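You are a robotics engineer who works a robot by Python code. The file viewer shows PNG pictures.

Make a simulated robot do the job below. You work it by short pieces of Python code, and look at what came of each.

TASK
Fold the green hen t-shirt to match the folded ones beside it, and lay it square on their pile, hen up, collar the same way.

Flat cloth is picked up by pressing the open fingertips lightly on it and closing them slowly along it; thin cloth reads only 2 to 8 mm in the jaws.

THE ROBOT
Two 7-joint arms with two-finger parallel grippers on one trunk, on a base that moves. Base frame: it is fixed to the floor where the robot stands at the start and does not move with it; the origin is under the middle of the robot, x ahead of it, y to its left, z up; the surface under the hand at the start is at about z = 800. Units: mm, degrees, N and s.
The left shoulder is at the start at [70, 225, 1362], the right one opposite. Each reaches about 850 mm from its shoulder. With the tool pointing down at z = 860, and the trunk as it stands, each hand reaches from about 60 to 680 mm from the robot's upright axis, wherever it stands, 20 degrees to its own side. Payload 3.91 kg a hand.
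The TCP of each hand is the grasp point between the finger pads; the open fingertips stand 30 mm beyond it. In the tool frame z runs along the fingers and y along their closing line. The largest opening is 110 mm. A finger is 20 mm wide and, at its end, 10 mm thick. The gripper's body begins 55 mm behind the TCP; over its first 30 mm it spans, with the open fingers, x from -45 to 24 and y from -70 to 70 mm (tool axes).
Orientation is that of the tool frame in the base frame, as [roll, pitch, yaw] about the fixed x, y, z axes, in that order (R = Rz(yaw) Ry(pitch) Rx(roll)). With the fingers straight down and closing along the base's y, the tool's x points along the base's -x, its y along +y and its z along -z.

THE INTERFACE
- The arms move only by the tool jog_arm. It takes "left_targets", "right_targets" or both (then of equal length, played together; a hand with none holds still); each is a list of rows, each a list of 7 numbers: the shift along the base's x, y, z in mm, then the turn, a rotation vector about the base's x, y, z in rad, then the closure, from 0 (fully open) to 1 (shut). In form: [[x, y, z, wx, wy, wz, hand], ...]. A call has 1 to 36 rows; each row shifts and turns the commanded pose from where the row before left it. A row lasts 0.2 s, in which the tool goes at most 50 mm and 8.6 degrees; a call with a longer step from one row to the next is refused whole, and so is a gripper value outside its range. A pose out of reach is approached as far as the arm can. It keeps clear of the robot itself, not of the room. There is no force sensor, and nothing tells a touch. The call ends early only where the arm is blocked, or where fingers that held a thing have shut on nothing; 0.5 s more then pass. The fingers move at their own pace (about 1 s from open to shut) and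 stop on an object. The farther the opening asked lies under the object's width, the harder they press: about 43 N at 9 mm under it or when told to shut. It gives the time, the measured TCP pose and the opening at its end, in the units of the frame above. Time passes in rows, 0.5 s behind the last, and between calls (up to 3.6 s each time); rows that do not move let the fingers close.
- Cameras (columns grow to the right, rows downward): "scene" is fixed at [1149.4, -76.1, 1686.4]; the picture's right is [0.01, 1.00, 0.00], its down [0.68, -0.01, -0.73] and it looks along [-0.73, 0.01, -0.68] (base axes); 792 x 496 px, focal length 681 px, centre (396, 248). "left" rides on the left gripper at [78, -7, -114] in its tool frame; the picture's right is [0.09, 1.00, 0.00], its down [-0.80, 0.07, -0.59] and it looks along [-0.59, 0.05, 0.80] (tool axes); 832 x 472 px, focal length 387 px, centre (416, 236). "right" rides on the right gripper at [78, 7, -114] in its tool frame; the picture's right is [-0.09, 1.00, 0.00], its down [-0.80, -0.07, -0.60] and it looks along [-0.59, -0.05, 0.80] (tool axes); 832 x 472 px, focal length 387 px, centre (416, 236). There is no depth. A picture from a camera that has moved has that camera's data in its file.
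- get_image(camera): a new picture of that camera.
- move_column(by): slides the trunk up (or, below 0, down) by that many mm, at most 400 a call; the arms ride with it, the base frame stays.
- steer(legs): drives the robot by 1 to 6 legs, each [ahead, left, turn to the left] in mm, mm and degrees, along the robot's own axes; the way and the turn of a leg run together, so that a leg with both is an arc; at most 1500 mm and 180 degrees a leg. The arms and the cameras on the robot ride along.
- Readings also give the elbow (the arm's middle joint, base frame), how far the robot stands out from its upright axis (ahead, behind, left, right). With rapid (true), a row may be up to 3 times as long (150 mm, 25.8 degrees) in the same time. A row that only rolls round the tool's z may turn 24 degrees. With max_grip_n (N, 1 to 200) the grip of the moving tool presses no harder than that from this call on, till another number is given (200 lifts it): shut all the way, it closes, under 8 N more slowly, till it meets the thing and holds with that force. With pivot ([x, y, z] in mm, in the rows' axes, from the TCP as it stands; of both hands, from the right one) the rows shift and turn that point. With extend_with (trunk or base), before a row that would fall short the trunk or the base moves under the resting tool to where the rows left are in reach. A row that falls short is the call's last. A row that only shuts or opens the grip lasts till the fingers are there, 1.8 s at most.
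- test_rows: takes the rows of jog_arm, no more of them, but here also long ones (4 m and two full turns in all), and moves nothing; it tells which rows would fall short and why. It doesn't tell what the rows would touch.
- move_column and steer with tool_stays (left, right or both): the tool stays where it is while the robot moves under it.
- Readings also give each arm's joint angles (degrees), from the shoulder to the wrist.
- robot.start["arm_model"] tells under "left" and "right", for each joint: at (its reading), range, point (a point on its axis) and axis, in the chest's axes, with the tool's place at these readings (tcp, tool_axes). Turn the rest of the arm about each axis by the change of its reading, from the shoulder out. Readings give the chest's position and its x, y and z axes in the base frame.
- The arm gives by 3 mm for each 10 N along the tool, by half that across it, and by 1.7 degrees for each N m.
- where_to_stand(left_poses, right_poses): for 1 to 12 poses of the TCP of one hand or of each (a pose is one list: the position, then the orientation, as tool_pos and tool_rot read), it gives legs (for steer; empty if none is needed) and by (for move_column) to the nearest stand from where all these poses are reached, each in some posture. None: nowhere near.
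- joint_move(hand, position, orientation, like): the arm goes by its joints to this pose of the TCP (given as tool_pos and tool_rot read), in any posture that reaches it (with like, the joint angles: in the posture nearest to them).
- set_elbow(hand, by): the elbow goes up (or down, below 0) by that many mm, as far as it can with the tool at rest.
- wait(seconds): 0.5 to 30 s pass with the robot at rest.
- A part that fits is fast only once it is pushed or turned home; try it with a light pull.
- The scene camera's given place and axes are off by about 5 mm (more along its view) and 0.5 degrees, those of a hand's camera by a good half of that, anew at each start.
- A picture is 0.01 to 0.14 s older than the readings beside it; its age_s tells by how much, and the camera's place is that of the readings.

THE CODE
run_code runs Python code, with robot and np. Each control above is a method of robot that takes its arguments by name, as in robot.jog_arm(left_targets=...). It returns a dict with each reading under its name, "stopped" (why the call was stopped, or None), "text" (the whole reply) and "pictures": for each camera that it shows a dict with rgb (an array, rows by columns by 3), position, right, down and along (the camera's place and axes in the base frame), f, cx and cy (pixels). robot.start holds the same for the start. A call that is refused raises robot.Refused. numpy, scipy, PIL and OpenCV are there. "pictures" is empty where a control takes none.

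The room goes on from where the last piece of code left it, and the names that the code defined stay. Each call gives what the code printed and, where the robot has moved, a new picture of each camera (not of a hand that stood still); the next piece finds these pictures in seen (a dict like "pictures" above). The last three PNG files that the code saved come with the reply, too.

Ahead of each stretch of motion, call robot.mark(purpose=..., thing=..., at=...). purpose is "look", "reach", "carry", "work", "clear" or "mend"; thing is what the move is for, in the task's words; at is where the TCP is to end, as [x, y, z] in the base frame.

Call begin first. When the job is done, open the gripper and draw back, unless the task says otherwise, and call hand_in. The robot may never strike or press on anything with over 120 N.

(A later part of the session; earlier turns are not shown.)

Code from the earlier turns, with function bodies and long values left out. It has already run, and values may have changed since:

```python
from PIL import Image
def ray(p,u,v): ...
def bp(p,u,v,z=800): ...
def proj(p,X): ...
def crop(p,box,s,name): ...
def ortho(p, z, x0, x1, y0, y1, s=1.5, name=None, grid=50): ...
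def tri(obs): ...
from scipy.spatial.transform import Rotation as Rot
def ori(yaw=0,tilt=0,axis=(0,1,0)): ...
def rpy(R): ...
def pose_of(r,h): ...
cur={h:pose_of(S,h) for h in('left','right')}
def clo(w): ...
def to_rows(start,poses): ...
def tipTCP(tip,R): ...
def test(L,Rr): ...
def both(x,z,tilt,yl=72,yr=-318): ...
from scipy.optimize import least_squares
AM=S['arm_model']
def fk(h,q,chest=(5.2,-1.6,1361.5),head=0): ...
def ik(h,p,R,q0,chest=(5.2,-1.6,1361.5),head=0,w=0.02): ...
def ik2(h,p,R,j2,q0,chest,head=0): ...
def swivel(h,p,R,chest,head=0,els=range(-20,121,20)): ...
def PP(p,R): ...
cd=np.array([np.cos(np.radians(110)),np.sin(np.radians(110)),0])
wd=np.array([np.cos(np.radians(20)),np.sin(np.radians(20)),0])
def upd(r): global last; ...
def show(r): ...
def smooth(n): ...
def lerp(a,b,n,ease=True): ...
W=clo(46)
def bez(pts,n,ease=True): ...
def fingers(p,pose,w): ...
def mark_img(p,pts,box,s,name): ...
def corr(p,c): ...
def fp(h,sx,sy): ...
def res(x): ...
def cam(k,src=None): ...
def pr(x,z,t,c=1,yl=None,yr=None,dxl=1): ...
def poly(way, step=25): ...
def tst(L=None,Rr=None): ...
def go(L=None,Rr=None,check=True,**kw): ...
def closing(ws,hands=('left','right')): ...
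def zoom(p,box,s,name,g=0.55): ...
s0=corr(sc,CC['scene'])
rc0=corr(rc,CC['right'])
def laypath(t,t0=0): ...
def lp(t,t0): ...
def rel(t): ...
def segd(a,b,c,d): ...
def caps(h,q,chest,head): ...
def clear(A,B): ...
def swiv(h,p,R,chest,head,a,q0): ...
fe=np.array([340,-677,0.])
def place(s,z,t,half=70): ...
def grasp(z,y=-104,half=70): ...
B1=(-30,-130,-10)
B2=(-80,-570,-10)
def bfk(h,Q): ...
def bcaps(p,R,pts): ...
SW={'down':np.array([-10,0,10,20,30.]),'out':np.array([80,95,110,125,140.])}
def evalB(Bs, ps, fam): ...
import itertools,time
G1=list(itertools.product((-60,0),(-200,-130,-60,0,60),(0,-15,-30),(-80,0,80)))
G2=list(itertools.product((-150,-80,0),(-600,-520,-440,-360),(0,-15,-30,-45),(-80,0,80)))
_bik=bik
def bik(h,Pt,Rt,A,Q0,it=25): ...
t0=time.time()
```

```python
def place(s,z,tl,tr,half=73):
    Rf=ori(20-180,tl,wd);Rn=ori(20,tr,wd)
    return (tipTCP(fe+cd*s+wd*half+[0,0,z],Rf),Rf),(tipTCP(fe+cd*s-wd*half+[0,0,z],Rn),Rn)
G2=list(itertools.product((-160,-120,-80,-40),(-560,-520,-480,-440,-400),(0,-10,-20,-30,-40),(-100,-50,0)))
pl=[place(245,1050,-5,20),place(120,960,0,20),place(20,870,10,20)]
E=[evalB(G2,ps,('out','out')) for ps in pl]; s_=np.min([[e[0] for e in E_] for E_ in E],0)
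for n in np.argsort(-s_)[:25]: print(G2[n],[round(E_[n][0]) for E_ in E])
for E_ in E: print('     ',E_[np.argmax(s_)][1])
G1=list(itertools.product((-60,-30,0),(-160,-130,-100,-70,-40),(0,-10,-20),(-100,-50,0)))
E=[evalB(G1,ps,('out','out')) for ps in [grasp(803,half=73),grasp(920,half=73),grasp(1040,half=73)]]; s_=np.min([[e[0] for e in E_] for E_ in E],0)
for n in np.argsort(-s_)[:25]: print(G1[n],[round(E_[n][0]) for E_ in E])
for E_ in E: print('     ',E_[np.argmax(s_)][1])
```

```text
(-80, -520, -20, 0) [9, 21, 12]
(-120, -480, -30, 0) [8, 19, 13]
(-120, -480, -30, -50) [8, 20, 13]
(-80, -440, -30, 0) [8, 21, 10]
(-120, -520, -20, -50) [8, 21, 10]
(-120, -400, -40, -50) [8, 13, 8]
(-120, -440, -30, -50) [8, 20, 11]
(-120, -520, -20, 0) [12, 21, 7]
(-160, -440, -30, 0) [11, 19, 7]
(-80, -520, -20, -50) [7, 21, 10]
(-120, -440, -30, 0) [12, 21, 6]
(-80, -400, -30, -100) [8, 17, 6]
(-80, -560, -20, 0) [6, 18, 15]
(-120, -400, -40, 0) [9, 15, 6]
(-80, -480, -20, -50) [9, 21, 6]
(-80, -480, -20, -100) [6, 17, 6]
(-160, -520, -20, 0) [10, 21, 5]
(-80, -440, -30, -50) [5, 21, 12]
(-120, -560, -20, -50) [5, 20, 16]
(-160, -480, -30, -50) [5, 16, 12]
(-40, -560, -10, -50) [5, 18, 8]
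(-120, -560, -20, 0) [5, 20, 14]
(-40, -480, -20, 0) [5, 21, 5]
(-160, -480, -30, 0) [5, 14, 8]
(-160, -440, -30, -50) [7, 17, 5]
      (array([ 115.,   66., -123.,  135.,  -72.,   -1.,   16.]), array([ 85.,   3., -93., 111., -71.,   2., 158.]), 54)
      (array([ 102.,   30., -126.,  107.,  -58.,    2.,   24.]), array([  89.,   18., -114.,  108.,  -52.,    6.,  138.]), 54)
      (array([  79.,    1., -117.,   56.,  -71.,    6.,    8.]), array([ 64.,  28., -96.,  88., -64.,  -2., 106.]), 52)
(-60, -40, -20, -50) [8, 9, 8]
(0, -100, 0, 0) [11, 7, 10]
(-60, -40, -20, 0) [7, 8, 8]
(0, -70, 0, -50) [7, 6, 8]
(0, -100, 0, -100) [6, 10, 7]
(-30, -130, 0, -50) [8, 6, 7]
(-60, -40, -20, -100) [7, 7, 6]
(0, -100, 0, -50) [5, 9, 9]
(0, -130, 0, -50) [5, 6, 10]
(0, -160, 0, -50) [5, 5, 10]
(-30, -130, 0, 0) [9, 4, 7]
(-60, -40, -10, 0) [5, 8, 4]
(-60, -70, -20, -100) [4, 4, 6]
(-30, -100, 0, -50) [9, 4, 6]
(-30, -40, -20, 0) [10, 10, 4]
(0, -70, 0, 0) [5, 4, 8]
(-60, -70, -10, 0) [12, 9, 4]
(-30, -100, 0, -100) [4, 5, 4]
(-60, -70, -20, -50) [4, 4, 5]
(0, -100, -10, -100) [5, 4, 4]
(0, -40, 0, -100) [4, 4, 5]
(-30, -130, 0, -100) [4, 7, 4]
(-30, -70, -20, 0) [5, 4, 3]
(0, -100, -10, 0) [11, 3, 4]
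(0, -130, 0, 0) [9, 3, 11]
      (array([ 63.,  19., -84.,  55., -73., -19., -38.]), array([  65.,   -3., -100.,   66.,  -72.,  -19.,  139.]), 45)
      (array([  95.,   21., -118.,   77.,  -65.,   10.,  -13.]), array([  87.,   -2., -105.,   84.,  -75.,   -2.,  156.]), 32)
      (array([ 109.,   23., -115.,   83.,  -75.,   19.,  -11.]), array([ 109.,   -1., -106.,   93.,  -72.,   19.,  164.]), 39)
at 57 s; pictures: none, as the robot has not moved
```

```python
print('blue',bp(rc0,196,56,802).round(),bp(rc0,61,128,808).round(), tri([(rc0,196,56),(s0,10+894/6,210+662/6)]))
print('red corners',tri([(rc0,39,142.5),(s0,10+128/6,210+708/6)]),tri([(rc0,167,63),(s0,10+852/6,210+520/6)]),tri([(rc0,158,4),(s0,10+932/6,210+412/6)]))
q1=np.array(last['left_joint angles']); q2=np.array([78,25,-100,68,-73,-8,-30.])
for s in np.linspace(0,1,6): print(fk('left',q1+(q2-q1)*s,np.array([5,-101,1361.]))[0].round())
robot.mark(purpose='reach',thing='green hen t-shirt',at=[493,-107,835])
r=robot.steer(legs=[[0,-100,0]]); upd(r); show(r); print(r['robot x, y, heading'])
try:
    r=robot.joint_move(hand='left',position=[493,-107,915],orientation=[float(a) for a in rpy(ori(-180))],like=[78,25,-100,68,-73,-8,-30]); upd(r); show(r)
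except robot.Refused as e: print(e)
cmd={h:cur[h] for h in cur}
```

```text
blue [ 361. -469.  802.] [ 420. -654.  808.] (array([ 360.89879808, -471.24250887,  799.7184563 ]), [array([-0.5,  0.1]), array([0.2, 0.1])])
red corners (array([ 420.51072428, -647.42698188,  850.96598291]), [array([-1.7,  0.2]), array([0.7, 0.5])]) (array([ 356.04690764, -471.75670404,  853.76903144]), [array([-0.2,  0. ]), array([0.1, 0.1])]) (array([ 309.48641951, -460.81702232,  848.90951695]), [array([-1.2,  0. ]), array([0.5, 0.2])])
[478. -21. 914.]
[ 563. -101.  973.]
[ 585. -165.  998.]
[ 575. -163.  975.]
[565. -78. 943.]
[551.  65. 948.]
stopped None
t 59.0
left_tool_pos [480.1, -23.9, 910.5]
left_tool_rot [-177.8, -0.1, 90.0]
left_grip_width 45.5
left_joint angles [10.4, -5.5, -15.5, 86.6, -10.5, -100.2, -63.4]
right_tool_pos [480.5, -414.1, 909.2]
right_tool_rot [176.0, 0.1, -89.9]
right_grip_width 46.2
right_joint angles [75.8, 49.1, -104.5, 80.2, -66.9, -3.0, 31.3]
chest position [5.4, -103.6, 1360.5]
[4.5, -96.4, -0.2]
stopped None
t 62.3
left_tool_pos [492.3, -106.6, 915.3]
left_tool_rot [180.0, 0.1, 0.0]
left_grip_width 45.5
left_joint angles [77.6, 4.2, -107.6, 66.4, -68.1, -4.2, -26.7]
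right_tool_pos [480.9, -412.3, 909.9]
right_tool_rot [176.0, 0.0, -89.8]
right_grip_width 46.2
right_joint angles [76.0, 49.3, -104.4, 80.6, -67.0, -3.2, 31.4]
chest position [6.4, -101.6, 1359.8]
at 62 s; pictures: scene, right, left
```

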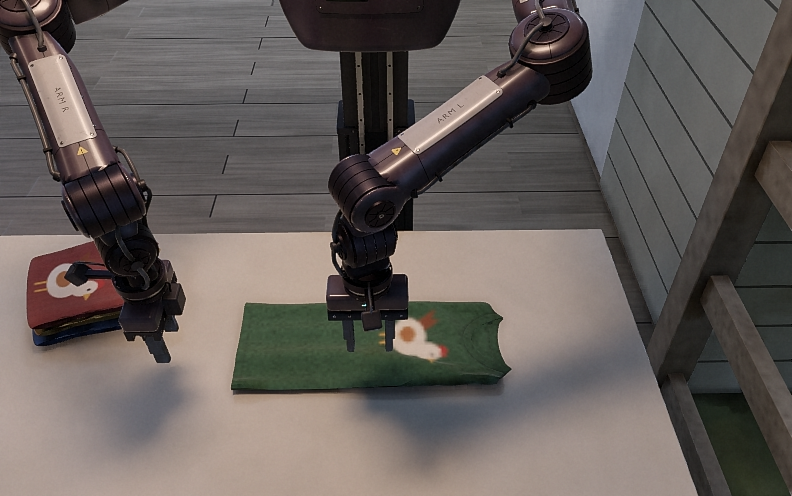

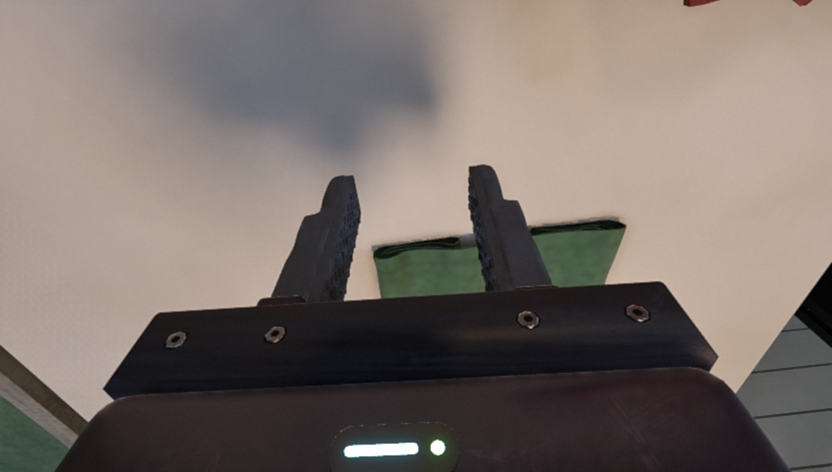

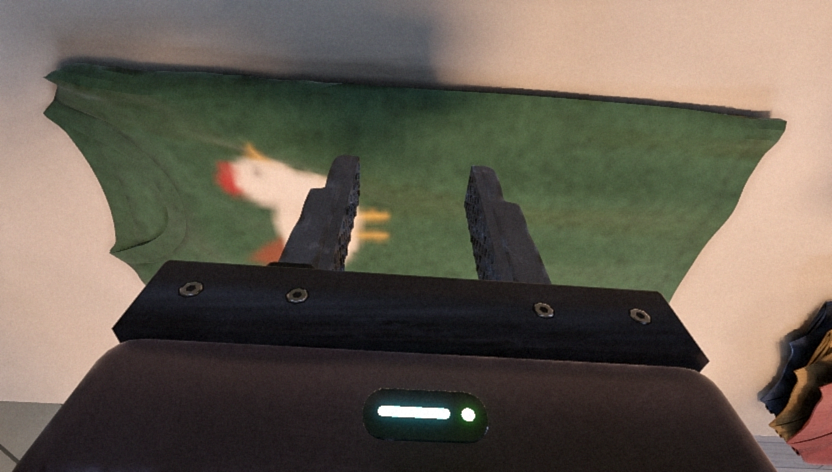

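```python
ortho(cam('left'),808,300,560,-400,200,2.2,'o.png')
print(last['text'])
fe=np.array([338,-682,0.]); YH=-107; W2=clo(52)
Bnow=np.array([0,-100,0.])
def virt(pose,B2,B1=None):
    B1=Bnow if B1 is None else B1
    Rz=Rot.from_euler('z',B1[2]-B2[2],degrees=True)
    return (Rz.apply(pose[0]-np.array([B2[0],B2[1],0]))+[B1[0],B1[1],0],Rz*pose[1])
def chain(start,ways,c=1,step=45,ang=8):
    # ways: list of (left pose,right pose); dense rows for both
    L=[];Rr=[];a=start
    for b in ways:
        n=int(np.ceil(max(1,*[max(np.linalg.norm(b[i][0]-a[i][0])/step,np.degrees((b[i][1]*a[i][1].inv()).magnitude())/ang) for i in (0,1)])))
        L+=lerp((*a[0],c),(*b[0],c),n,False); Rr+=lerp((*a[1],c),(*b[1],c),n,False); a=b
    return L,Rr
def gr(z): return grasp(z,YH,73)
for B2 in ((-90,-510,-22),(-110,-470,-30),(-80,-540,-15)):
    V=lambda ps:tuple(virt(p,B2) for p in ps)
    ways=[gr(850),gr(803),gr(1040),V(place(245,1050,-5,20)),V(place(120,960,0,20)),V(place(20,870,10,20)),V(place(10,930,10,20))]
    print(B2,tst([(*w[0],1) for w in ways],[(*w[1],1) for w in ways]))
    L,Rr=chain((cmd['left'],cmd['right']),ways,step=50,ang=14); print(len(L),tst(L[:36],Rr[:36]))
```

```text
t: 62.3
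left_tool_pos: [492.3, -106.6, 915.3]
left_tool_rot: [180.0, 0.1, 0.0]
left_grip_width: 45.5
left_joint angles: [77.6, 4.2, -107.6, 66.4, -68.1, -4.2, -26.7]
left_elbow: [362.0, 128.0, 1290.0]
right_tool_pos: [480.9, -412.3, 909.9]
right_tool_rot: [176.0, 0.0, -89.8]
right_grip_width: 46.2
right_joint angles: [76.0, 49.3, -104.4, 80.6, -67.0, -3.2, 31.4]
right_elbow: [273.0, -539.0, 1304.0]
trunk travel left (down, up): [-856.0, 84.0]
robot x, y, heading: [4.5, -96.3, -0.2]
stands out: [600.0, 260.0, 300.0, 510.0]
chest position: [6.4, -101.6, 1359.8]
chest axes: [[1.0, 0.0002, -0.0047], [-0.0002, 1.0, 0.0016], [0.0047, -0.0016, 1.0]]
(-90, -510, -22) right hand would fall short: row 3, 4 (row 3: joint 5, 7 at its end (1 is at the shoulder); short by 127.0 mm and 0.0 degrees; another posture of the arm reaches the last pose; with extend_with the robot looks for a place from which the rows are in reach)
28 right hand would fall short: row 11, 12, 13, 14, 15 (row 11: joint 5, 7 at its end (1 is at the shoulder); short by 32.0 mm and 0.0 degrees; another posture of the arm reaches the last pose; with extend_with the robot looks for a place from which the rows are in reach)
(-110, -470, -30) right hand would fall short: row 3, 4 (row 3: joint 5, 7 at its end (1 is at the shoulder); short by 127.0 mm and 0.0 degrees; the last pose is in reach with the trunk moved by -350.0 mm; with extend_with the robot looks for a place from which the rows are in reach)
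28 right hand would fall short: row 11, 12, 13, 14, 15 (row 11: joint 5, 7 at its end (1 is at the shoulder); short by 32.0 mm and 0.0 degrees; the last pose is in reach with the trunk moved by -350.0 mm; with extend_with the robot looks for a place from which the rows are in reach)
(-80, -540, -15) right hand would fall short: row 3, 4 (row 3: joint 5, 7 at its end (1 is at the shoulder); short by 127.0 mm and 0.0 degrees; another posture of the arm reaches the last pose; with extend_with the robot looks for a place from which the rows are in reach)
28 right hand would fall short: row 11, 12, 13, 14, 15, 16 (row 11: joint 5, 7 at its end (1 is at the shoulder); short by 32.0 mm and 0.0 degrees; another posture of the arm reaches the last pose; with extend_with the robot looks for a place from which the rows are in reach)
at 62 s; pictures: scene, o.png
```

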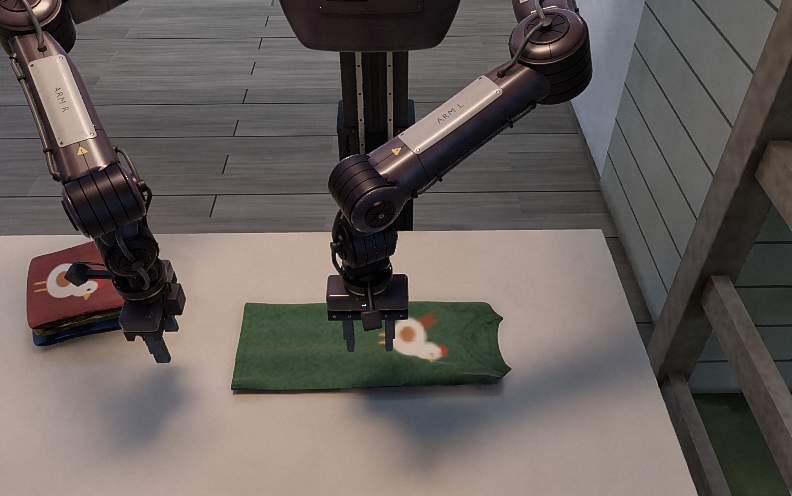

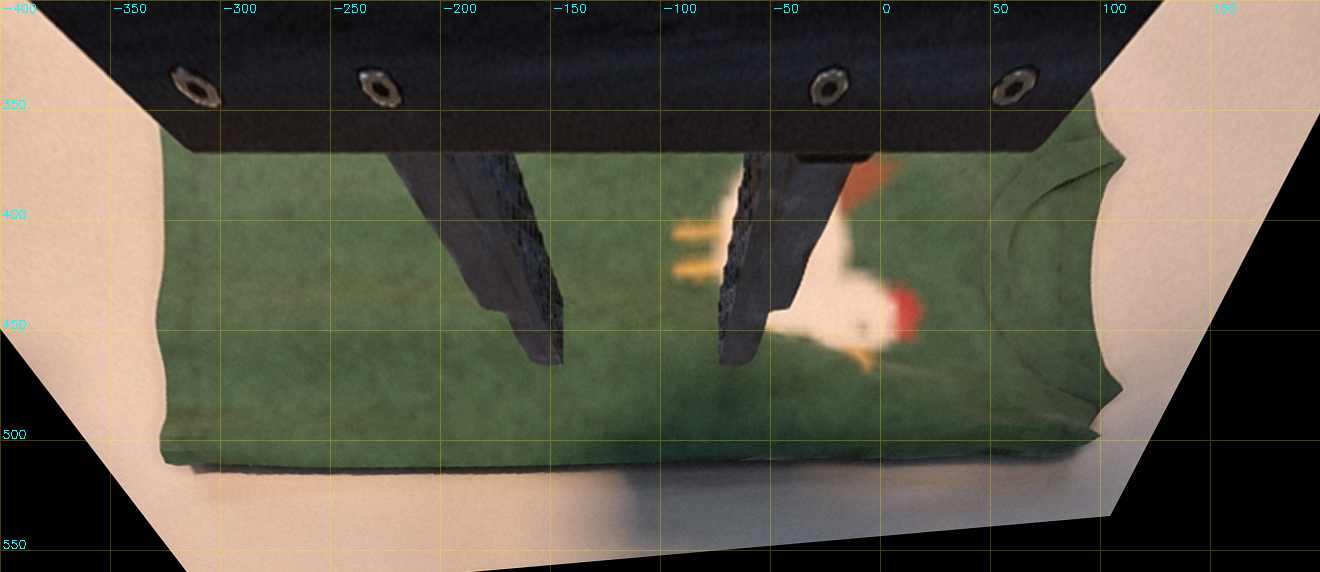

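```python
def hang(x,y,z,yaw,tl,tr,half=73):
    d=np.array([np.cos(np.radians(yaw)),np.sin(np.radians(yaw)),0]); Rf=ori(yaw-180,tl,d);Rn=ori(yaw,tr,d); m=np.array([x,y,z],float)
    return (tipTCP(m+d*half,Rf),Rf),(tipTCP(m-d*half,Rn),Rn)
def T(ways,step=50,ang=14):
    L,Rr=chain((cmd['left'],cmd['right']),ways,step=step,ang=ang); return len(L),tst(L[:36],Rr[:36])[:170]
for mid,top in (((420,-115,900,5,0,12),(420,-140,1045,20,-5,20)),((420,-107,900,0,0,12),(420,-107,1045,20,-5,20)),((420,-107,900,5,0,12),(400,-80,1045,30,-5,20)),((420,-107,900,5,0,12),(400,-50,1045,42,-5,20)),((420,-120,900,0,0,12),(420,-160,1045,0,-5,20))):
    print(top,T([gr(850),gr(803),hang(*mid),hang(*top)]))
    for B2 in ((-90,-510,-22),(-110,-470,-30)):
        V=lambda ps:tuple(virt(p,B2) for p in ps)
        print('    ',B2,T([gr(850),gr(803),hang(*mid),hang(*top),V(place(245,1050,-5,20)),V(place(120,960,0,20)),V(place(20,870,10,20)),V(place(10,930,10,20))]))
print([p[0].round() for p in V(place(245,1050,-5,20))])
```

```text
(420, -140, 1045, 20, -5, 20) (14, 'every row is in reach')
     (-90, -510, -22) (29, 'every row is in reach')
     (-110, -470, -30) (30, 'every row is in reach')
(420, -107, 1045, 20, -5, 20) (13, 'every row is in reach')
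     (-90, -510, -22) (28, 'every row is in reach')
     (-110, -470, -30) (28, 'every row is in reach')
(400, -80, 1045, 30, -5, 20) (14, 'every row is in reach')
     (-90, -510, -22) (28, 'every row is in reach')
     (-110, -470, -30) (28, 'every row is in reach')
(400, -50, 1045, 42, -5, 20) (14, 'every row is in reach')
     (-90, -510, -22) (27, 'every row is in reach')
     (-110, -470, -30) (27, 'every row is in reach')
(420, -160, 1045, 0, -5, 20) (14, 'every row is in reach')
     (-90, -510, -22) (30, 'every row is in reach')
     (-110, -470, -30) (30, 'every row is in reach')
[array([ 351.,  155., 1080.]), array([ 267.,   35., 1078.])]
at 62 s; pictures: scene
```

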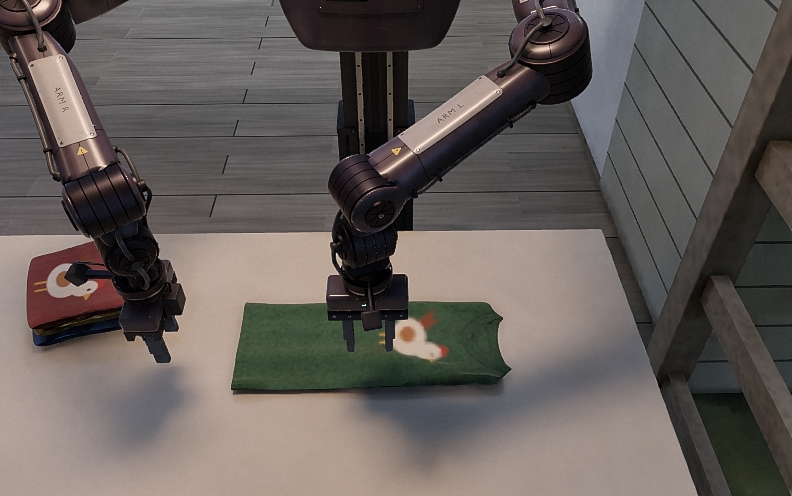

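```python
gl,gR=gr(838)
n=12
L=lerp((*cmd['left'],W),(*gl,W2),n)
Rr=lerp((*cmd['right'],W),(*gR,W2),n,False)
B=bez([cmd['right'][0],[360,-340,910],[340,-200,900],gR[0]],n)
Rr=[(b,l[1],W2) for b,l in zip(B,Rr)]; L=[(a[0],a[1],W2) for a in L]
robot.mark(purpose='reach',thing='green hen t-shirt',at=[347,-107,835])
r=go(L,Rr)
```

```text
stopped None
t 65.8
left_tool_pos [493.7, -107.0, 868.0]
left_tool_rot [-179.9, 0.1, 0.0]
left_grip_width 51.4
left_joint angles [72.5, 0.3, -110.7, 57.3, -63.3, -4.1, -30.9]
right_tool_pos [346.4, -106.7, 867.8]
right_tool_rot [-180.0, -0.1, 179.9]
right_grip_width 52.1
right_joint angles [55.4, 16.0, -93.7, 90.0, -75.5, -33.2, 160.9]
chest position [6.0, -99.8, 1360.9]
left meas-cmd [0.7 0.  0. ]
right meas-cmd [-0.6  0.3 -0.2]
at 66 s; pictures: scene, right, left
```

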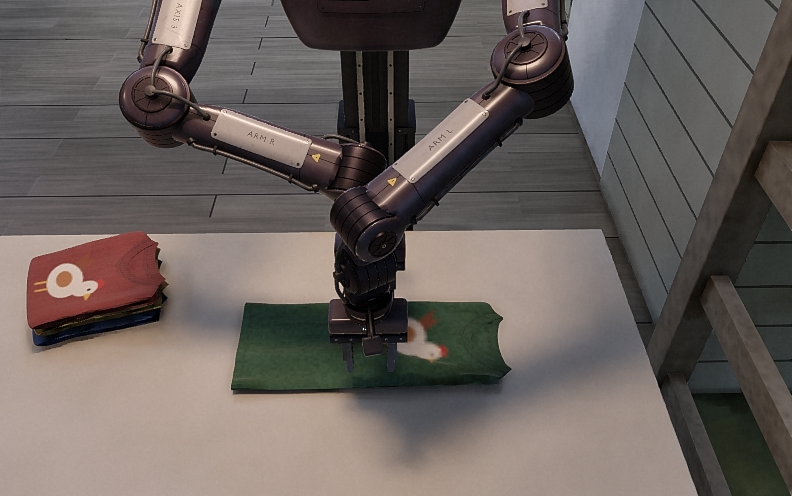

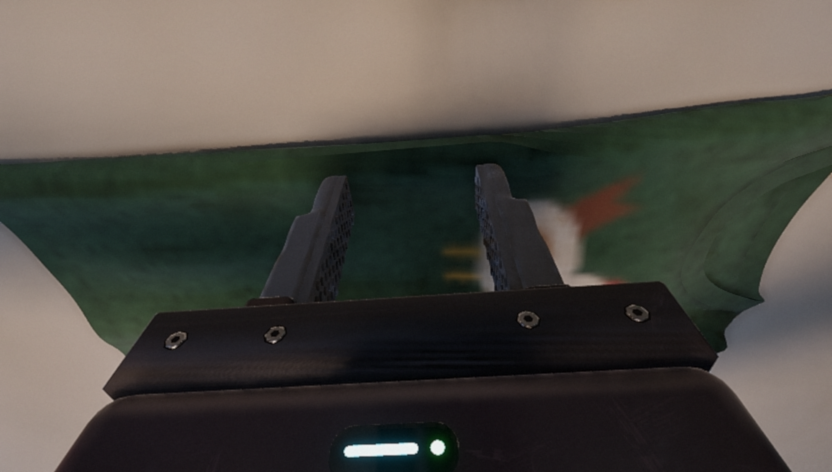

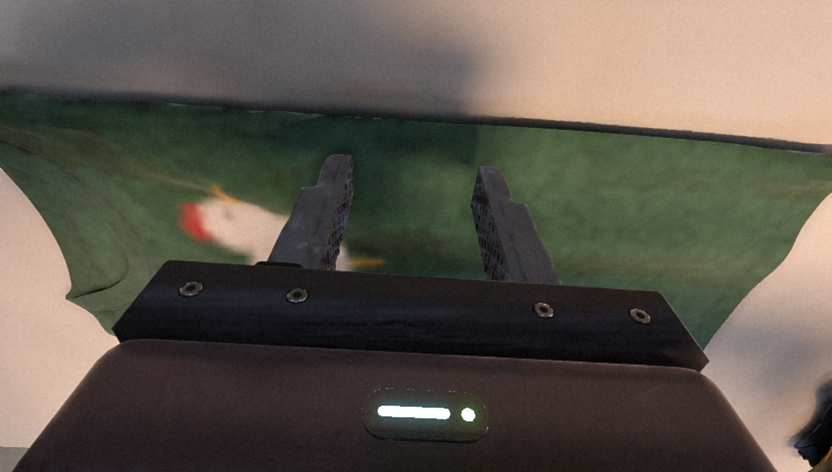

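```python
print(bp(cam('right'),412,140,807).round(1),bp(cam('left'),412,121,807).round(1))
print(T([gr(800),hang(420,-110,900,5,0,12),hang(410,-100,1045,25,-5,20)]))
gl,gR=gr(800)
robot.mark(purpose='reach',thing='green hen t-shirt',at=[347,-107,832])
r=go(lerp((*cmd['left'],W2),(*gl,W2),4),lerp((*cmd['right'],W2),(*gR,W2),4))
dz=[cur[h][0][2]-cmd[h][0][2] for h in cur]
robot.mark(purpose='work',thing='green hen t-shirt',at=[347,-107,832])
if all(2<d<7 for d in dz): r=closing([44,36,28,20,13,0])
```

```text
[ 336.1 -106.1  807. ] [ 509.  -104.1  807. ]
(8, 'every row is in reach')
stopped None
t 67.1
left_tool_pos [493.8, -107.0, 833.6]
left_tool_rot [180.0, 0.1, -0.1]
left_grip_width 51.4
left_joint angles [68.3, -3.1, -113.1, 48.7, -59.8, -2.8, -34.6]
right_tool_pos [346.6, -105.8, 833.4]
right_tool_rot [179.9, 0.1, 179.9]
right_grip_width 52.1
right_joint angles [52.7, 14.9, -95.7, 84.1, -69.2, -34.2, 154.8]
chest position [3.2, -99.7, 1361.3]
left meas-cmd [0.8 0.  3.6]
right meas-cmd [-0.4  1.2  3.4]
stopped None
t 75.2
left_tool_pos [494.0, -107.7, 833.8]
left_tool_rot [179.7, -0.3, 0.1]
left_grip_width 7.0
left_joint angles [68.4, -2.6, -112.8, 49.8, -59.4, -3.5, -34.1]
right_tool_pos [347.3, -105.8, 834.0]
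right_tool_rot [179.8, 0.3, -179.9]
right_grip_width 7.3
right_joint angles [52.7, 15.1, -95.6, 84.5, -69.1, -34.3, 154.5]
chest position [4.0, -99.7, 1361.0]
left meas-cmd [ 1.  -0.7  3.8]
right meas-cmd [0.3 1.2 4. ]
at 75 s; pictures: scene, right, left
```

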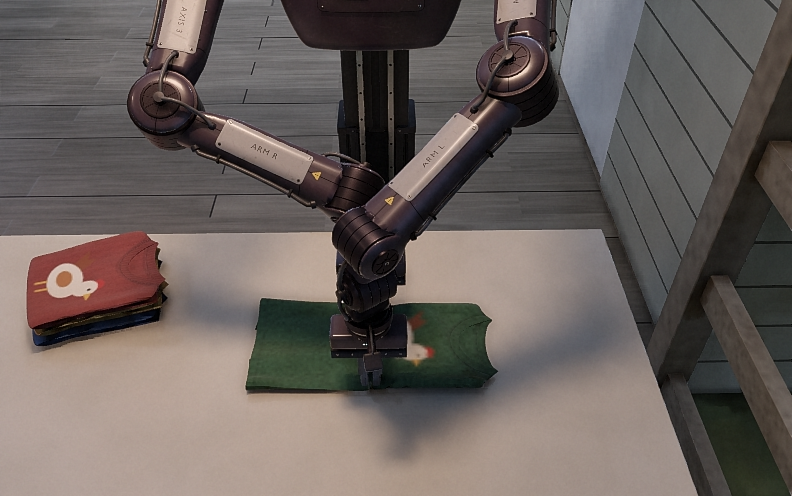

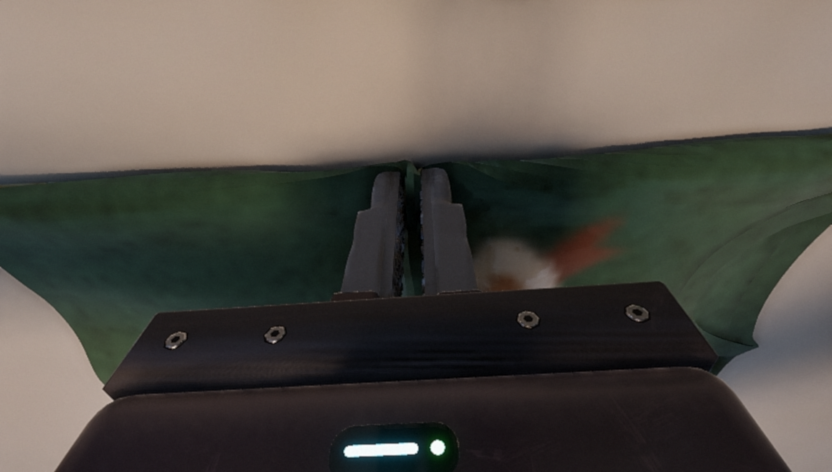

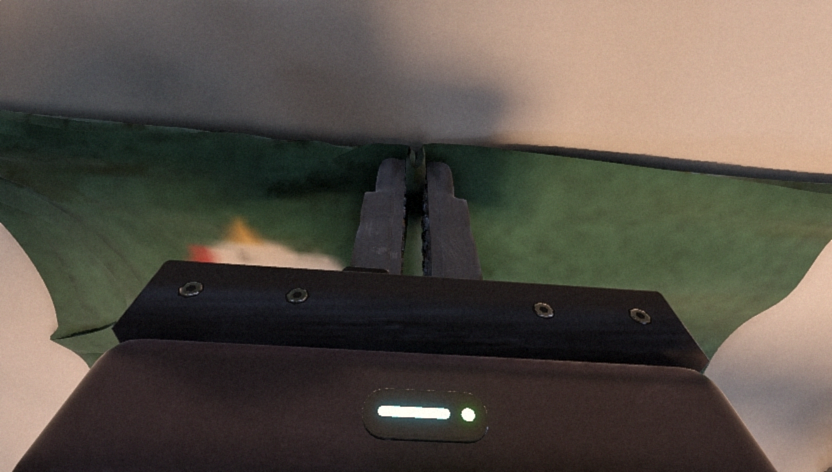

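```python
w=bez([(420,-107,800,0,0,0),(420,-107,930,0,0,16),(415,-107,1040,12,-4,20),(364,-104,1060,30,-5,20)],16)
q=[hang(*a) for a in w]
L=[(*a[0],1) for a in q]; Rr=[(*a[1],1) for a in q]
B2=(-90,-510,-22); V=lambda ps:tuple(virt(p,B2) for p in ps)
L2,R2=chain(q[-1],[V(place(245,1055,-5,20)),V(place(120,960,0,20)),V(place(20,870,10,20))],step=50,ang=14)
print(len(L2),tst(L+L2,Rr+R2))
robot.mark(purpose='work',thing='green hen t-shirt',at=[301,-140,1088])
r=go(L,Rr)
```

```text
12 every row is in reach
stopped None
t 79.5
left_tool_pos [426.8, -64.9, 1090.2]
left_tool_rot [175.3, 0.0, 30.0]
left_grip_width 7.0
left_joint angles [104.7, 22.9, -107.5, 108.8, -70.3, 6.9, 25.6]
right_tool_pos [306.4, -149.5, 1088.0]
right_tool_rot [160.0, -0.1, -150.1]
right_grip_width 6.6
right_joint angles [88.0, 42.1, -92.4, 129.6, -71.3, 7.0, 148.1]
chest position [5.5, -100.0, 1359.8]
left meas-cmd [0.9 0.3 0.3]
right meas-cmd [ 0.5 -0.1 -0.2]
at 80 s; pictures: scene, right, left
```

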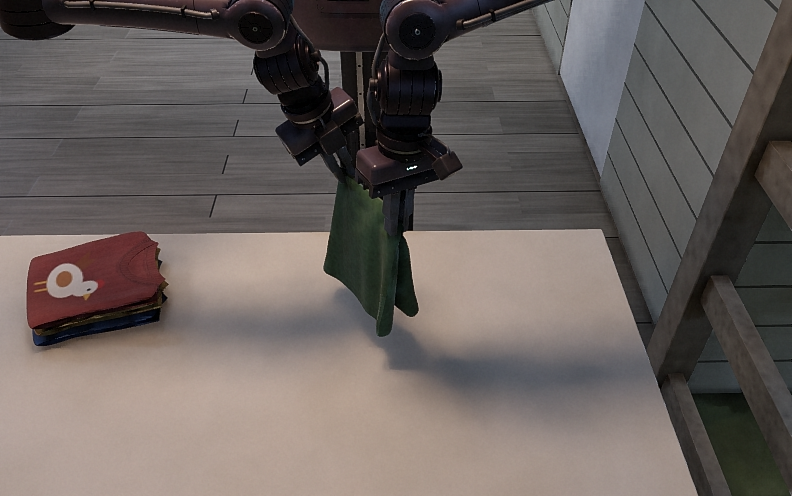

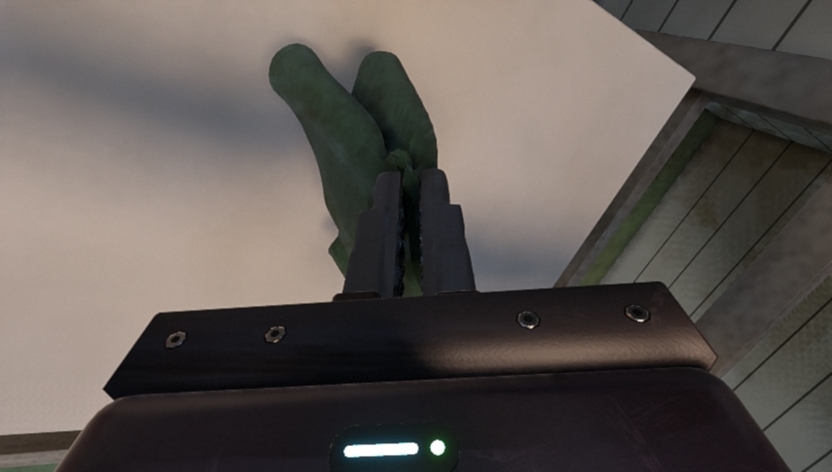

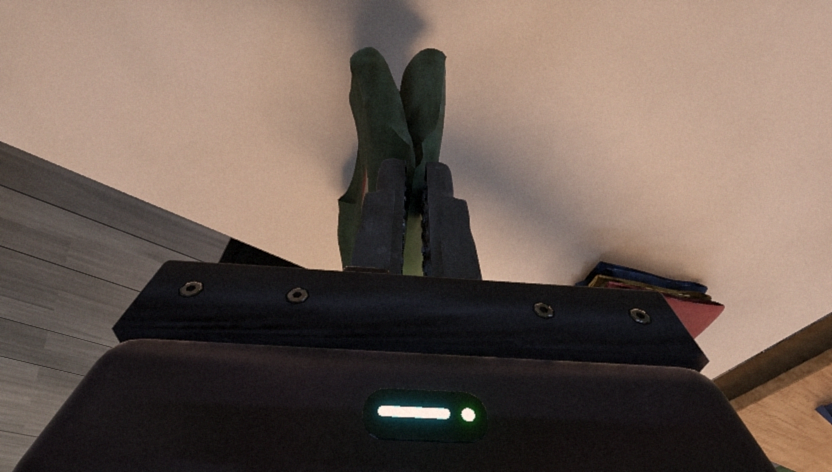

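```python
zoom(seen['scene'],(280,150,460,350),4,'a.png')
robot.mark(purpose='carry',thing='green hen t-shirt',at=[190,-455,1088])
r=robot.steer(legs=[[-84,-266,-10]]); upd(r); show(r); print(r['robot x, y, heading'],r['chest axes'])
cmd={h:cur[h] for h in cur}
```

```text
stopped None
t 82.1
left_tool_pos [319.7, -400.1, 1090.2]
left_tool_rot [175.1, 0.0, 19.5]
left_grip_width 7.0
left_joint angles [104.7, 23.1, -107.4, 109.0, -70.1, 6.7, 25.7]
right_tool_pos [186.9, -461.1, 1087.7]
right_tool_rot [160.0, -0.1, -160.5]
right_grip_width 6.6
right_joint angles [87.9, 42.0, -92.4, 129.5, -71.2, 7.0, 148.0]
chest position [-100.8, -357.9, 1359.8]
[-102.4, -354.6, -10.4] [[0.9833, -0.1818, -0.0037], [0.1818, 0.9833, 0.0016], [0.0034, -0.0023, 1.0]]
at 82 s; pictures: scene, right, left, a.png
```

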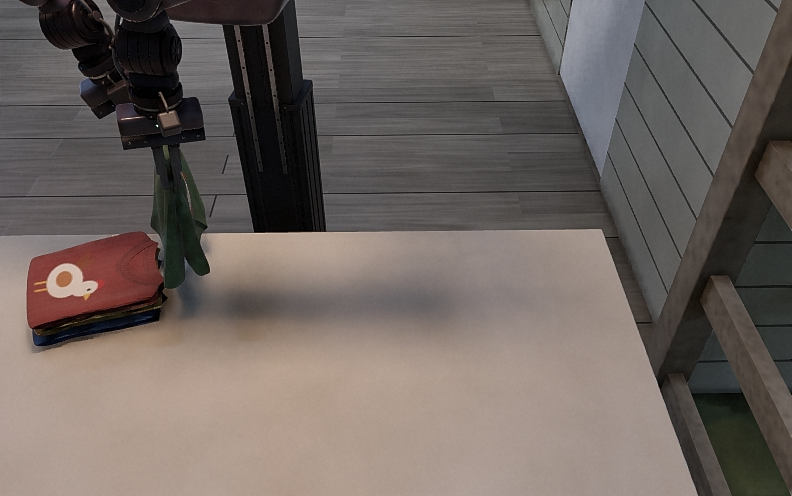

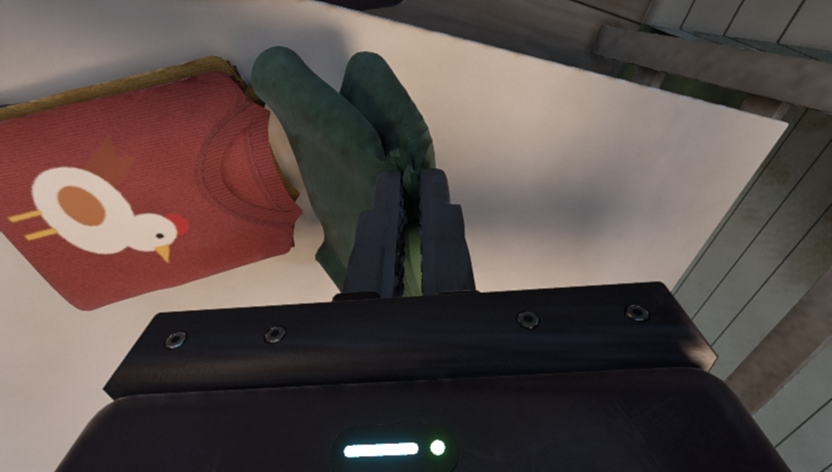

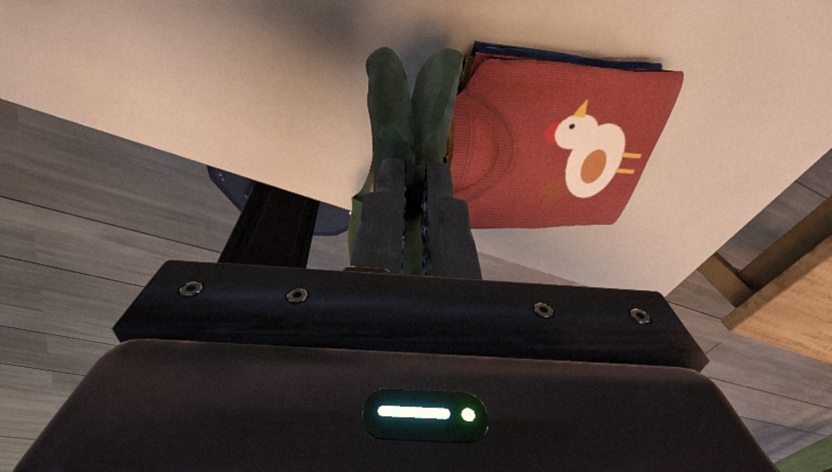

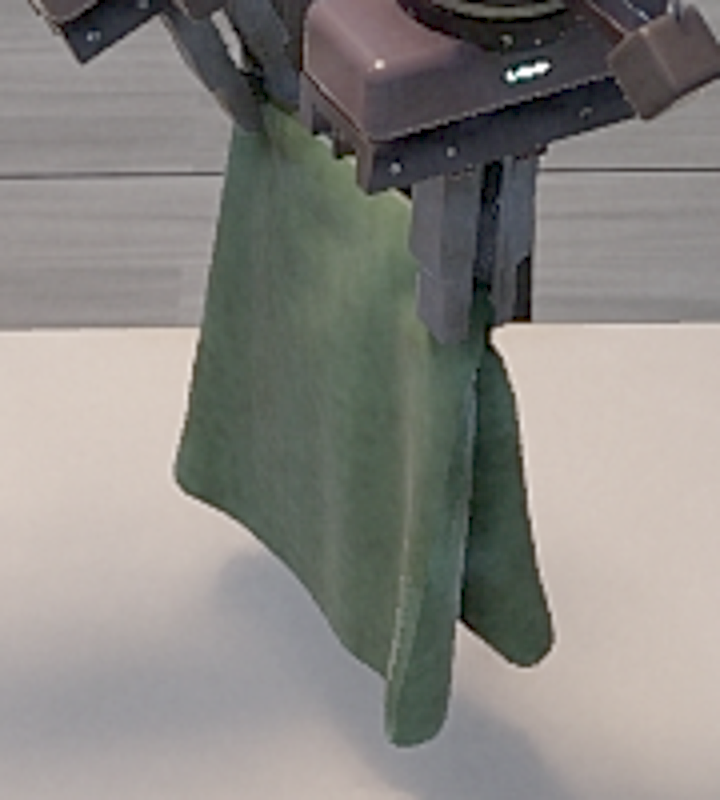

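```python
rr,ll,ss=cam('right'),cam('left'),cam('scene')
print('eye',tri([(rr,159.5,236),(ll,572,126.5),(ss,10+472/6,210+478/6)]))
print('beak',tri([(rr,169,263.5),(ll,587,99),(ss,10+456/6,210+543/6)]))
print('leg',tri([(rr,26,238),(ll,641,156),(ss,10+143/6,210+488/6)]))
print('far fold corner',tri([(rr,86,310),(ll,683,72),(ss,10+128/6,210+708/6)]))
print('hem far corner',tri([(ll,449,50),(ss,173,288),(rr,318,257)]), 'shoulder far',tri([(ll,382,48),(ss,203,275)]))
a=ortho(rr,851,160,460,-740,-400,2.2,grid=20);b=ortho(ll,851,160,460,-740,-400,2.2,grid=20)
Image.fromarray((255*(np.hstack([a,b])/255.)**.7).astype('u1')).save('p.png')
zoom(seen['scene'],(110,130,250,320),5,'a.png')
```

```text
eye (array([ 337.55722327, -582.53505358,  853.17921802]), [array([-1.6,  0.8]), array([-1.1, -0.1]), array([ 0.2, -0. ])])
beak (array([ 365.26623421, -576.9889072 ,  856.28621125]), [array([-1.7,  0.8]), array([-0.9, -0.3]), array([ 0.4, -0.1])])
leg (array([ 340.76549727, -672.42194719,  853.37938067]), [array([-2.8,  1.3]), array([-1. , -0.1]), array([0.6, 0.2])])
far fold corner (array([ 420.46362092, -647.16316548,  852.09391437]), [array([-3.2,  1.9]), array([-2.1, -0.3]), array([0.6, 0. ])])
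hem far corner (array([ 350.89394932, -438.96686971,  866.18926541]), [array([1.4, 1.7]), array([-2.1,  1.1]), array([ 4.8, -1. ])]) shoulder far (array([ 333.85113346, -385.84940656,  881.64949747]), [array([0.5, 0. ]), array([ 0.2, -0. ])])
at 82 s; pictures: p.png, a.png
```

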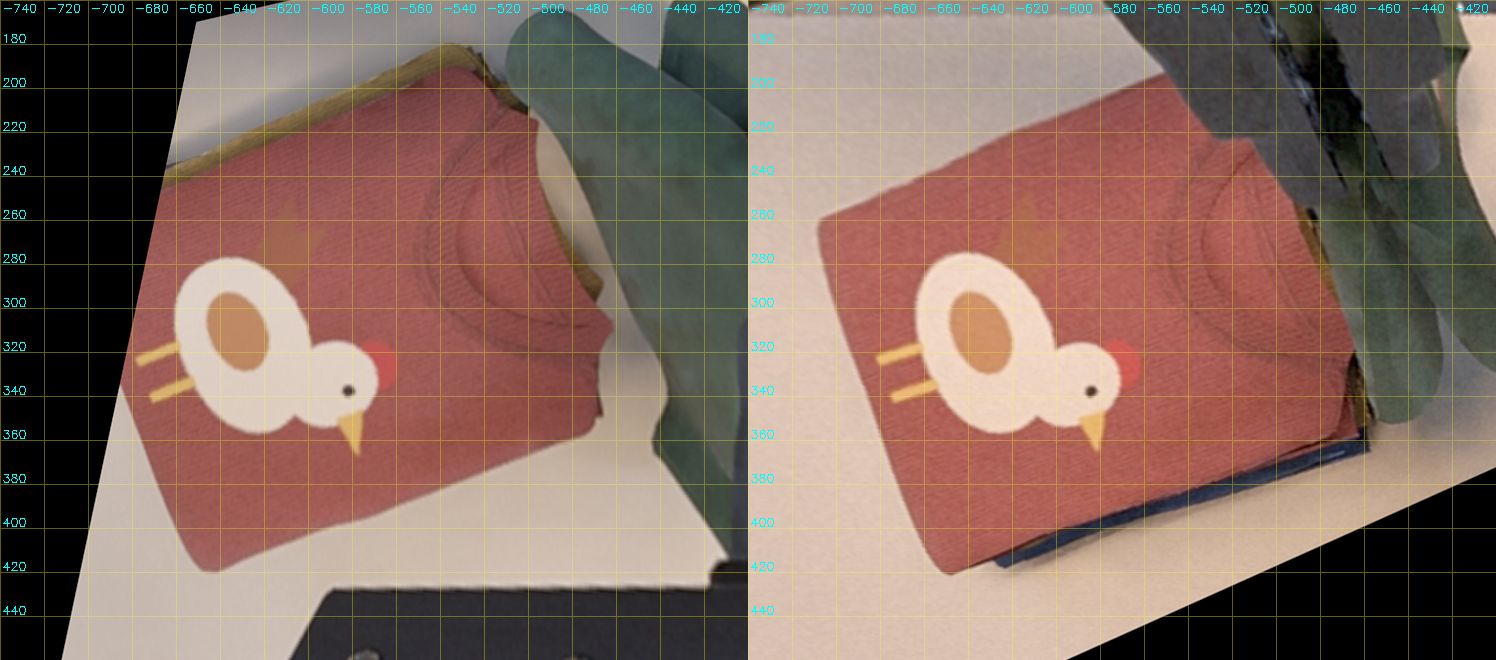

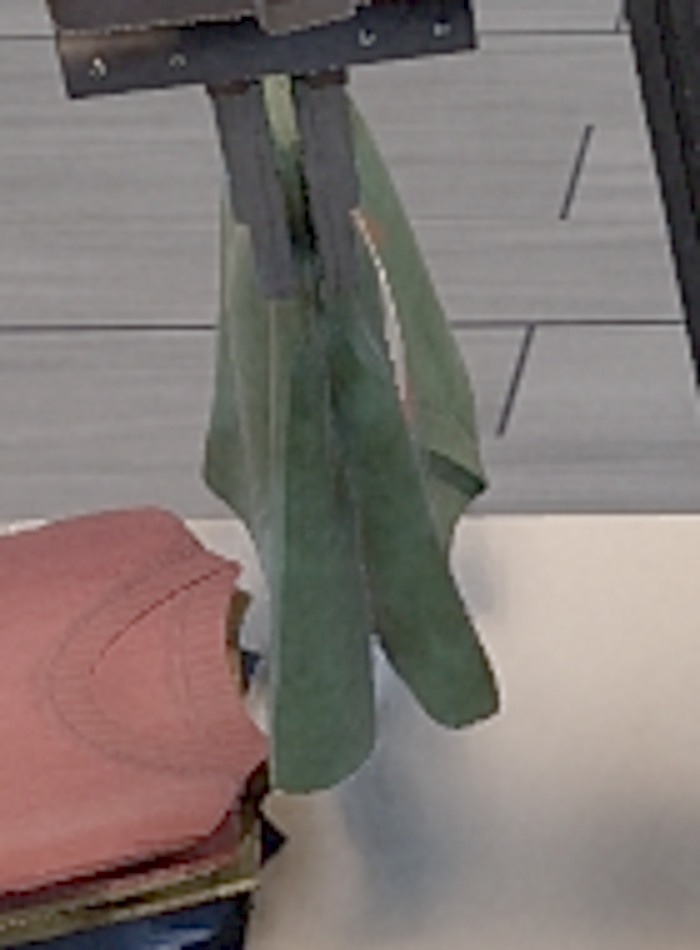

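```python
for z in (0,300,450,700,800): print(z,bp(ll,724,322,z).round(),bp(ll,830,205,z).round(),bp(ll,705,262,z).round(),bp(ll,825,150,z).round())
print('base',[bp(ll,u,v,z).round() for u,v in ((208,168),(345,232)) for z in (200,300)])
zoom(seen['left'],(600,120,832,420),3,'a.png')
fe=np.array([341,-683,0.])
def drape(tle=10,tre=20):
    way=np.array([(270,1060,-5,20),(262,1044,-5,20),(240,1036,-4,20),(214,1030,-3,20),(185,1011,-2,20),(147,978,0,20),(110,945,2,20),(80,918,tle*.5,tre),(55,896,tle*.8,tre),(36,882,tle,tre),(20,875,tle,tre)],float)
    out=[]
    for a,b in zip(way[:-1],way[1:]):
        n=int(np.ceil(np.linalg.norm((b-a)[:2])/19)); out+=[a+(b-a)*(i+1)/n for i in range(n)]
    return out
Bnow=np.array([-105.8,-357,-10.45])
for B2 in (Bnow,(-90,-510,-22),(-80,-480,-22),(-70,-460,-25),(-70,-520,-18)):
    V=lambda ps:tuple(virt(p,B2) for p in ps)
    L2,R2=chain((cmd['left'],cmd['right']),[V((cmd['left'],cmd['right']))],step=40)
    q=[V(place(*a)) for a in drape(15,22)]+[V(place(12,905,15,22)),V(place(12,950,8,15))]
    print(B2,len(L2),len(q),tst(L2+[(*a[0],1) for a in q],R2+[(*a[1],1) for a in q])[:300])
```

```text
0 [ -318. -2569.     0.] [  373. -2370.     0.] [  -54. -2108.     0.] [  520. -2090.     0.]
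300 [ -143. -2019.   300.] [  377. -1870.   300.] [   56. -1673.   300.] [  487. -1659.   300.]
450 [  -55. -1745.   450.] [  379. -1620.   450.] [  111. -1455.   450.] [  471. -1444.   450.]
700 [   92. -1286.   700.] [  382. -1203.   700.] [  203. -1093.   700.] [  444. -1085.   700.]
800 [  151. -1103.   800.] [  383. -1036.   800.] [ 240. -948.  800.] [ 433. -941.  800.]
base [array([-252., -120.,  200.]), array([-188., -144.,  300.]), array([-325., -533.,  200.]), array([-254., -516.,  300.])]
[-105.8  -357.    -10.45] 1 23 left hand would fall short: row 15, 16, 17, 18, 19, 20, 21, 22 (row 15: joint 2 at its end (1 is at the shoulder); short by 14.0 mm and 2.0 degrees; no clear posture reaches the last pose from here; it does with the base 0.0 mm ahead and -200.0 to the left; it does with the tool turned by [-28.0, -1
(-90, -510, -22) 6 23 every row is in reach
(-80, -480, -22) 6 23 every row is in reach
(-70, -460, -25) 6 23 every row is in reach
(-70, -520, -18) 6 23 every row is in reach
at 84 s; pictures: scene, a.png
```

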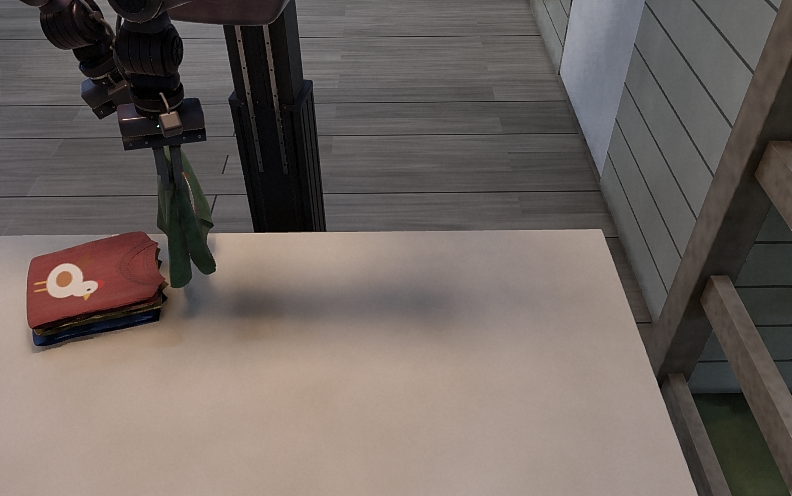

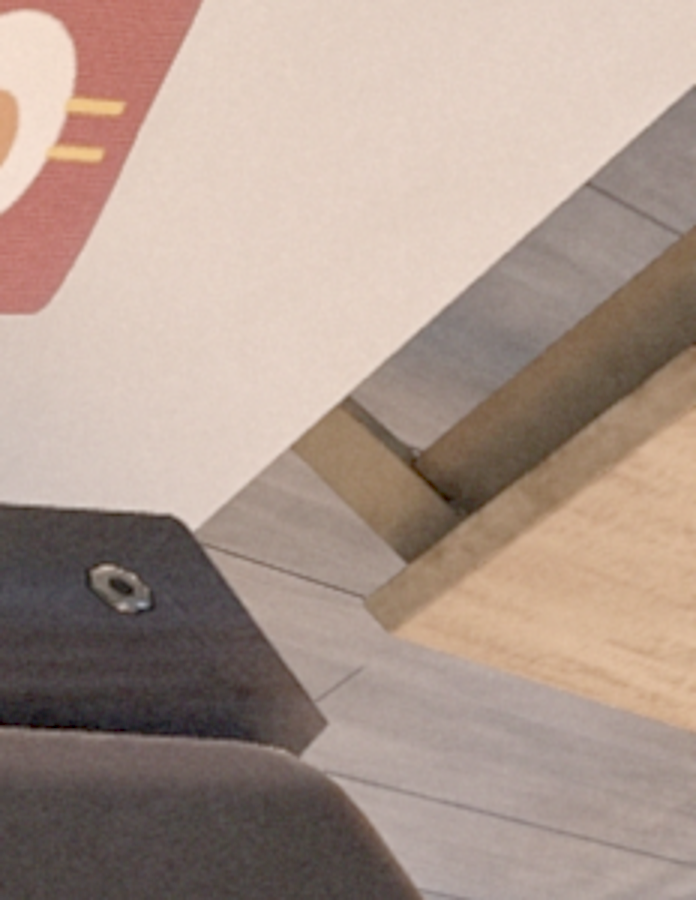

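```python
robot.mark(purpose='carry',thing='green hen t-shirt',at=[187,-461,1088])
r=robot.steer(legs=[[60,-116,-11.5]],tool_stays='both'); upd(r); show(r); print(r['robot x, y, heading']); print(r['text'].split('\n')[-1])
cmd={h:cur[h] for h in cur}
q=[place(*a) for a in drape(15,22)]
print(tst([(*a[0],1) for a in q],[(*a[1],1) for a in q]))
```

```text
stopped None
t 87.6
left_tool_pos [321.0, -393.6, 1089.3]
left_tool_rot [175.3, 0.1, 19.6]
left_grip_width 7.0
left_joint angles [110.5, 67.8, -113.9, 137.0, -76.7, 0.0, 19.3]
right_tool_pos [188.4, -454.4, 1087.7]
right_tool_rot [159.8, -0.3, -160.4]
right_grip_width 6.6
right_joint angles [86.6, 3.5, -91.8, 113.3, -70.8, 3.6, 158.4]
chest position [-74.6, -479.1, 1360.2]
[-76.0, -481.7, -21.8]
chest axes: [[0.9282, -0.3722, -0.0032], [0.3722, 0.9282, -0.0022], [0.0038, 0.0008, 1.0]]
every row is in reach
at 88 s; pictures: scene, right, left
```

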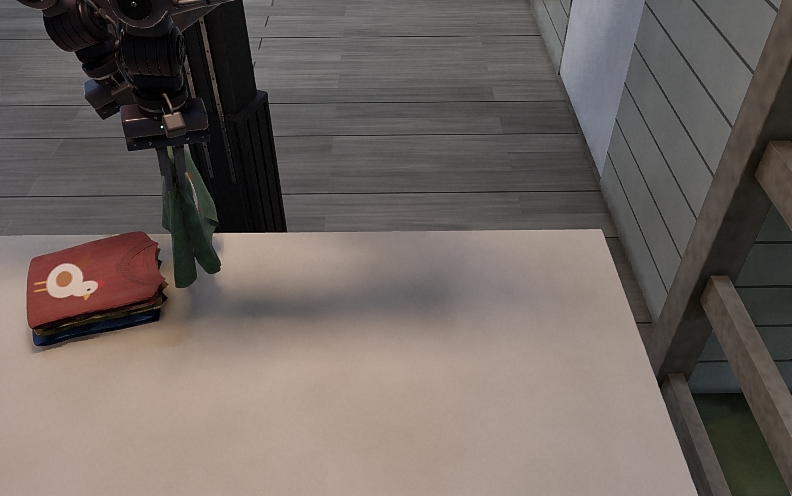

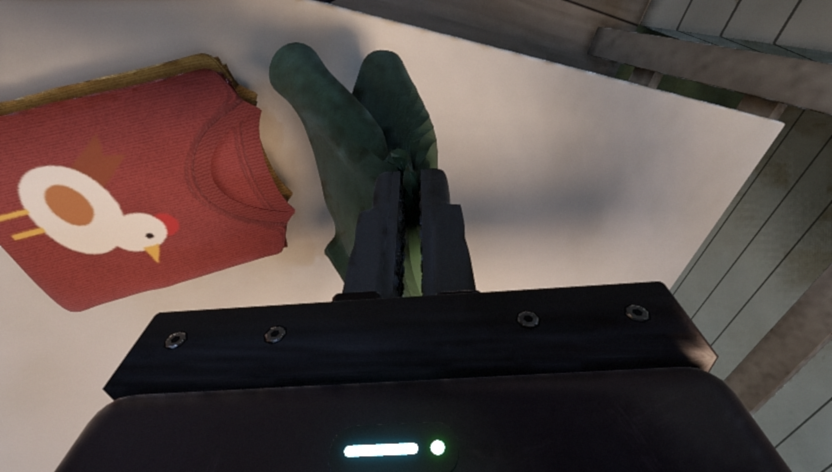

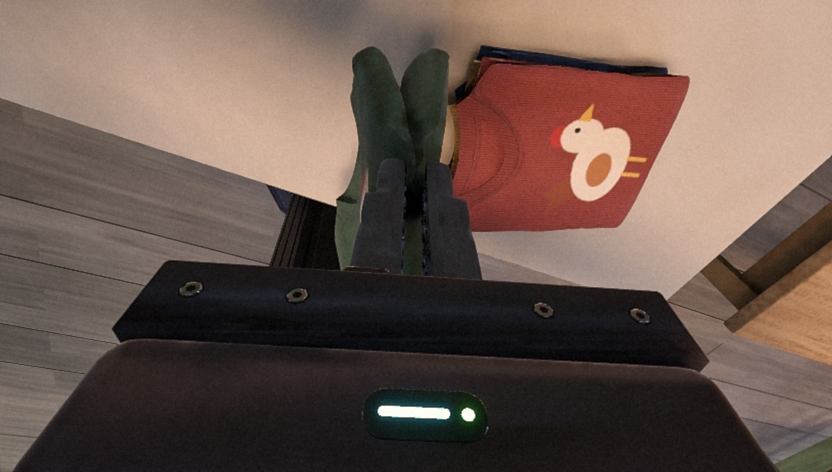

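```python
rr,ll,ss=cam('right'),cam('left'),cam('scene')
print('eye',bp(rr,150,236,853).round(1),bp(ll,577.5,130.5,853).round(1))
D=drape(15,22); k=[i for i,a in enumerate(D) if a[0]<=147][0]+1
q=[place(*a) for a in D[:k]]
robot.mark(purpose='carry',thing='green hen t-shirt',at=[269,-700,903])
r=go([(*a[0],1) for a in q],[(*a[1],1) for a in q])
```

```text
eye [ 337.2 -580.9  853. ] [ 337.9 -583.5  853. ]
stopped None
t 90.1
left_tool_pos [359.1, -522.2, 1008.2]
left_tool_rot [179.9, -0.2, 20.0]
left_grip_width 7.0
left_joint angles [96.4, 33.3, -114.7, 108.9, -68.1, -2.1, 25.9]
right_tool_pos [225.2, -581.6, 1006.0]
right_tool_rot [159.9, 0.2, -160.0]
right_grip_width 6.6
right_joint angles [81.2, 23.7, -101.0, 110.6, -65.1, 1.6, 133.2]
chest position [-74.1, -482.6, 1360.7]
left meas-cmd [-0.2 -2.3  0.2]
right meas-cmd [-0.4 -2.1 -0.2]
at 90 s; pictures: scene, right, left
```

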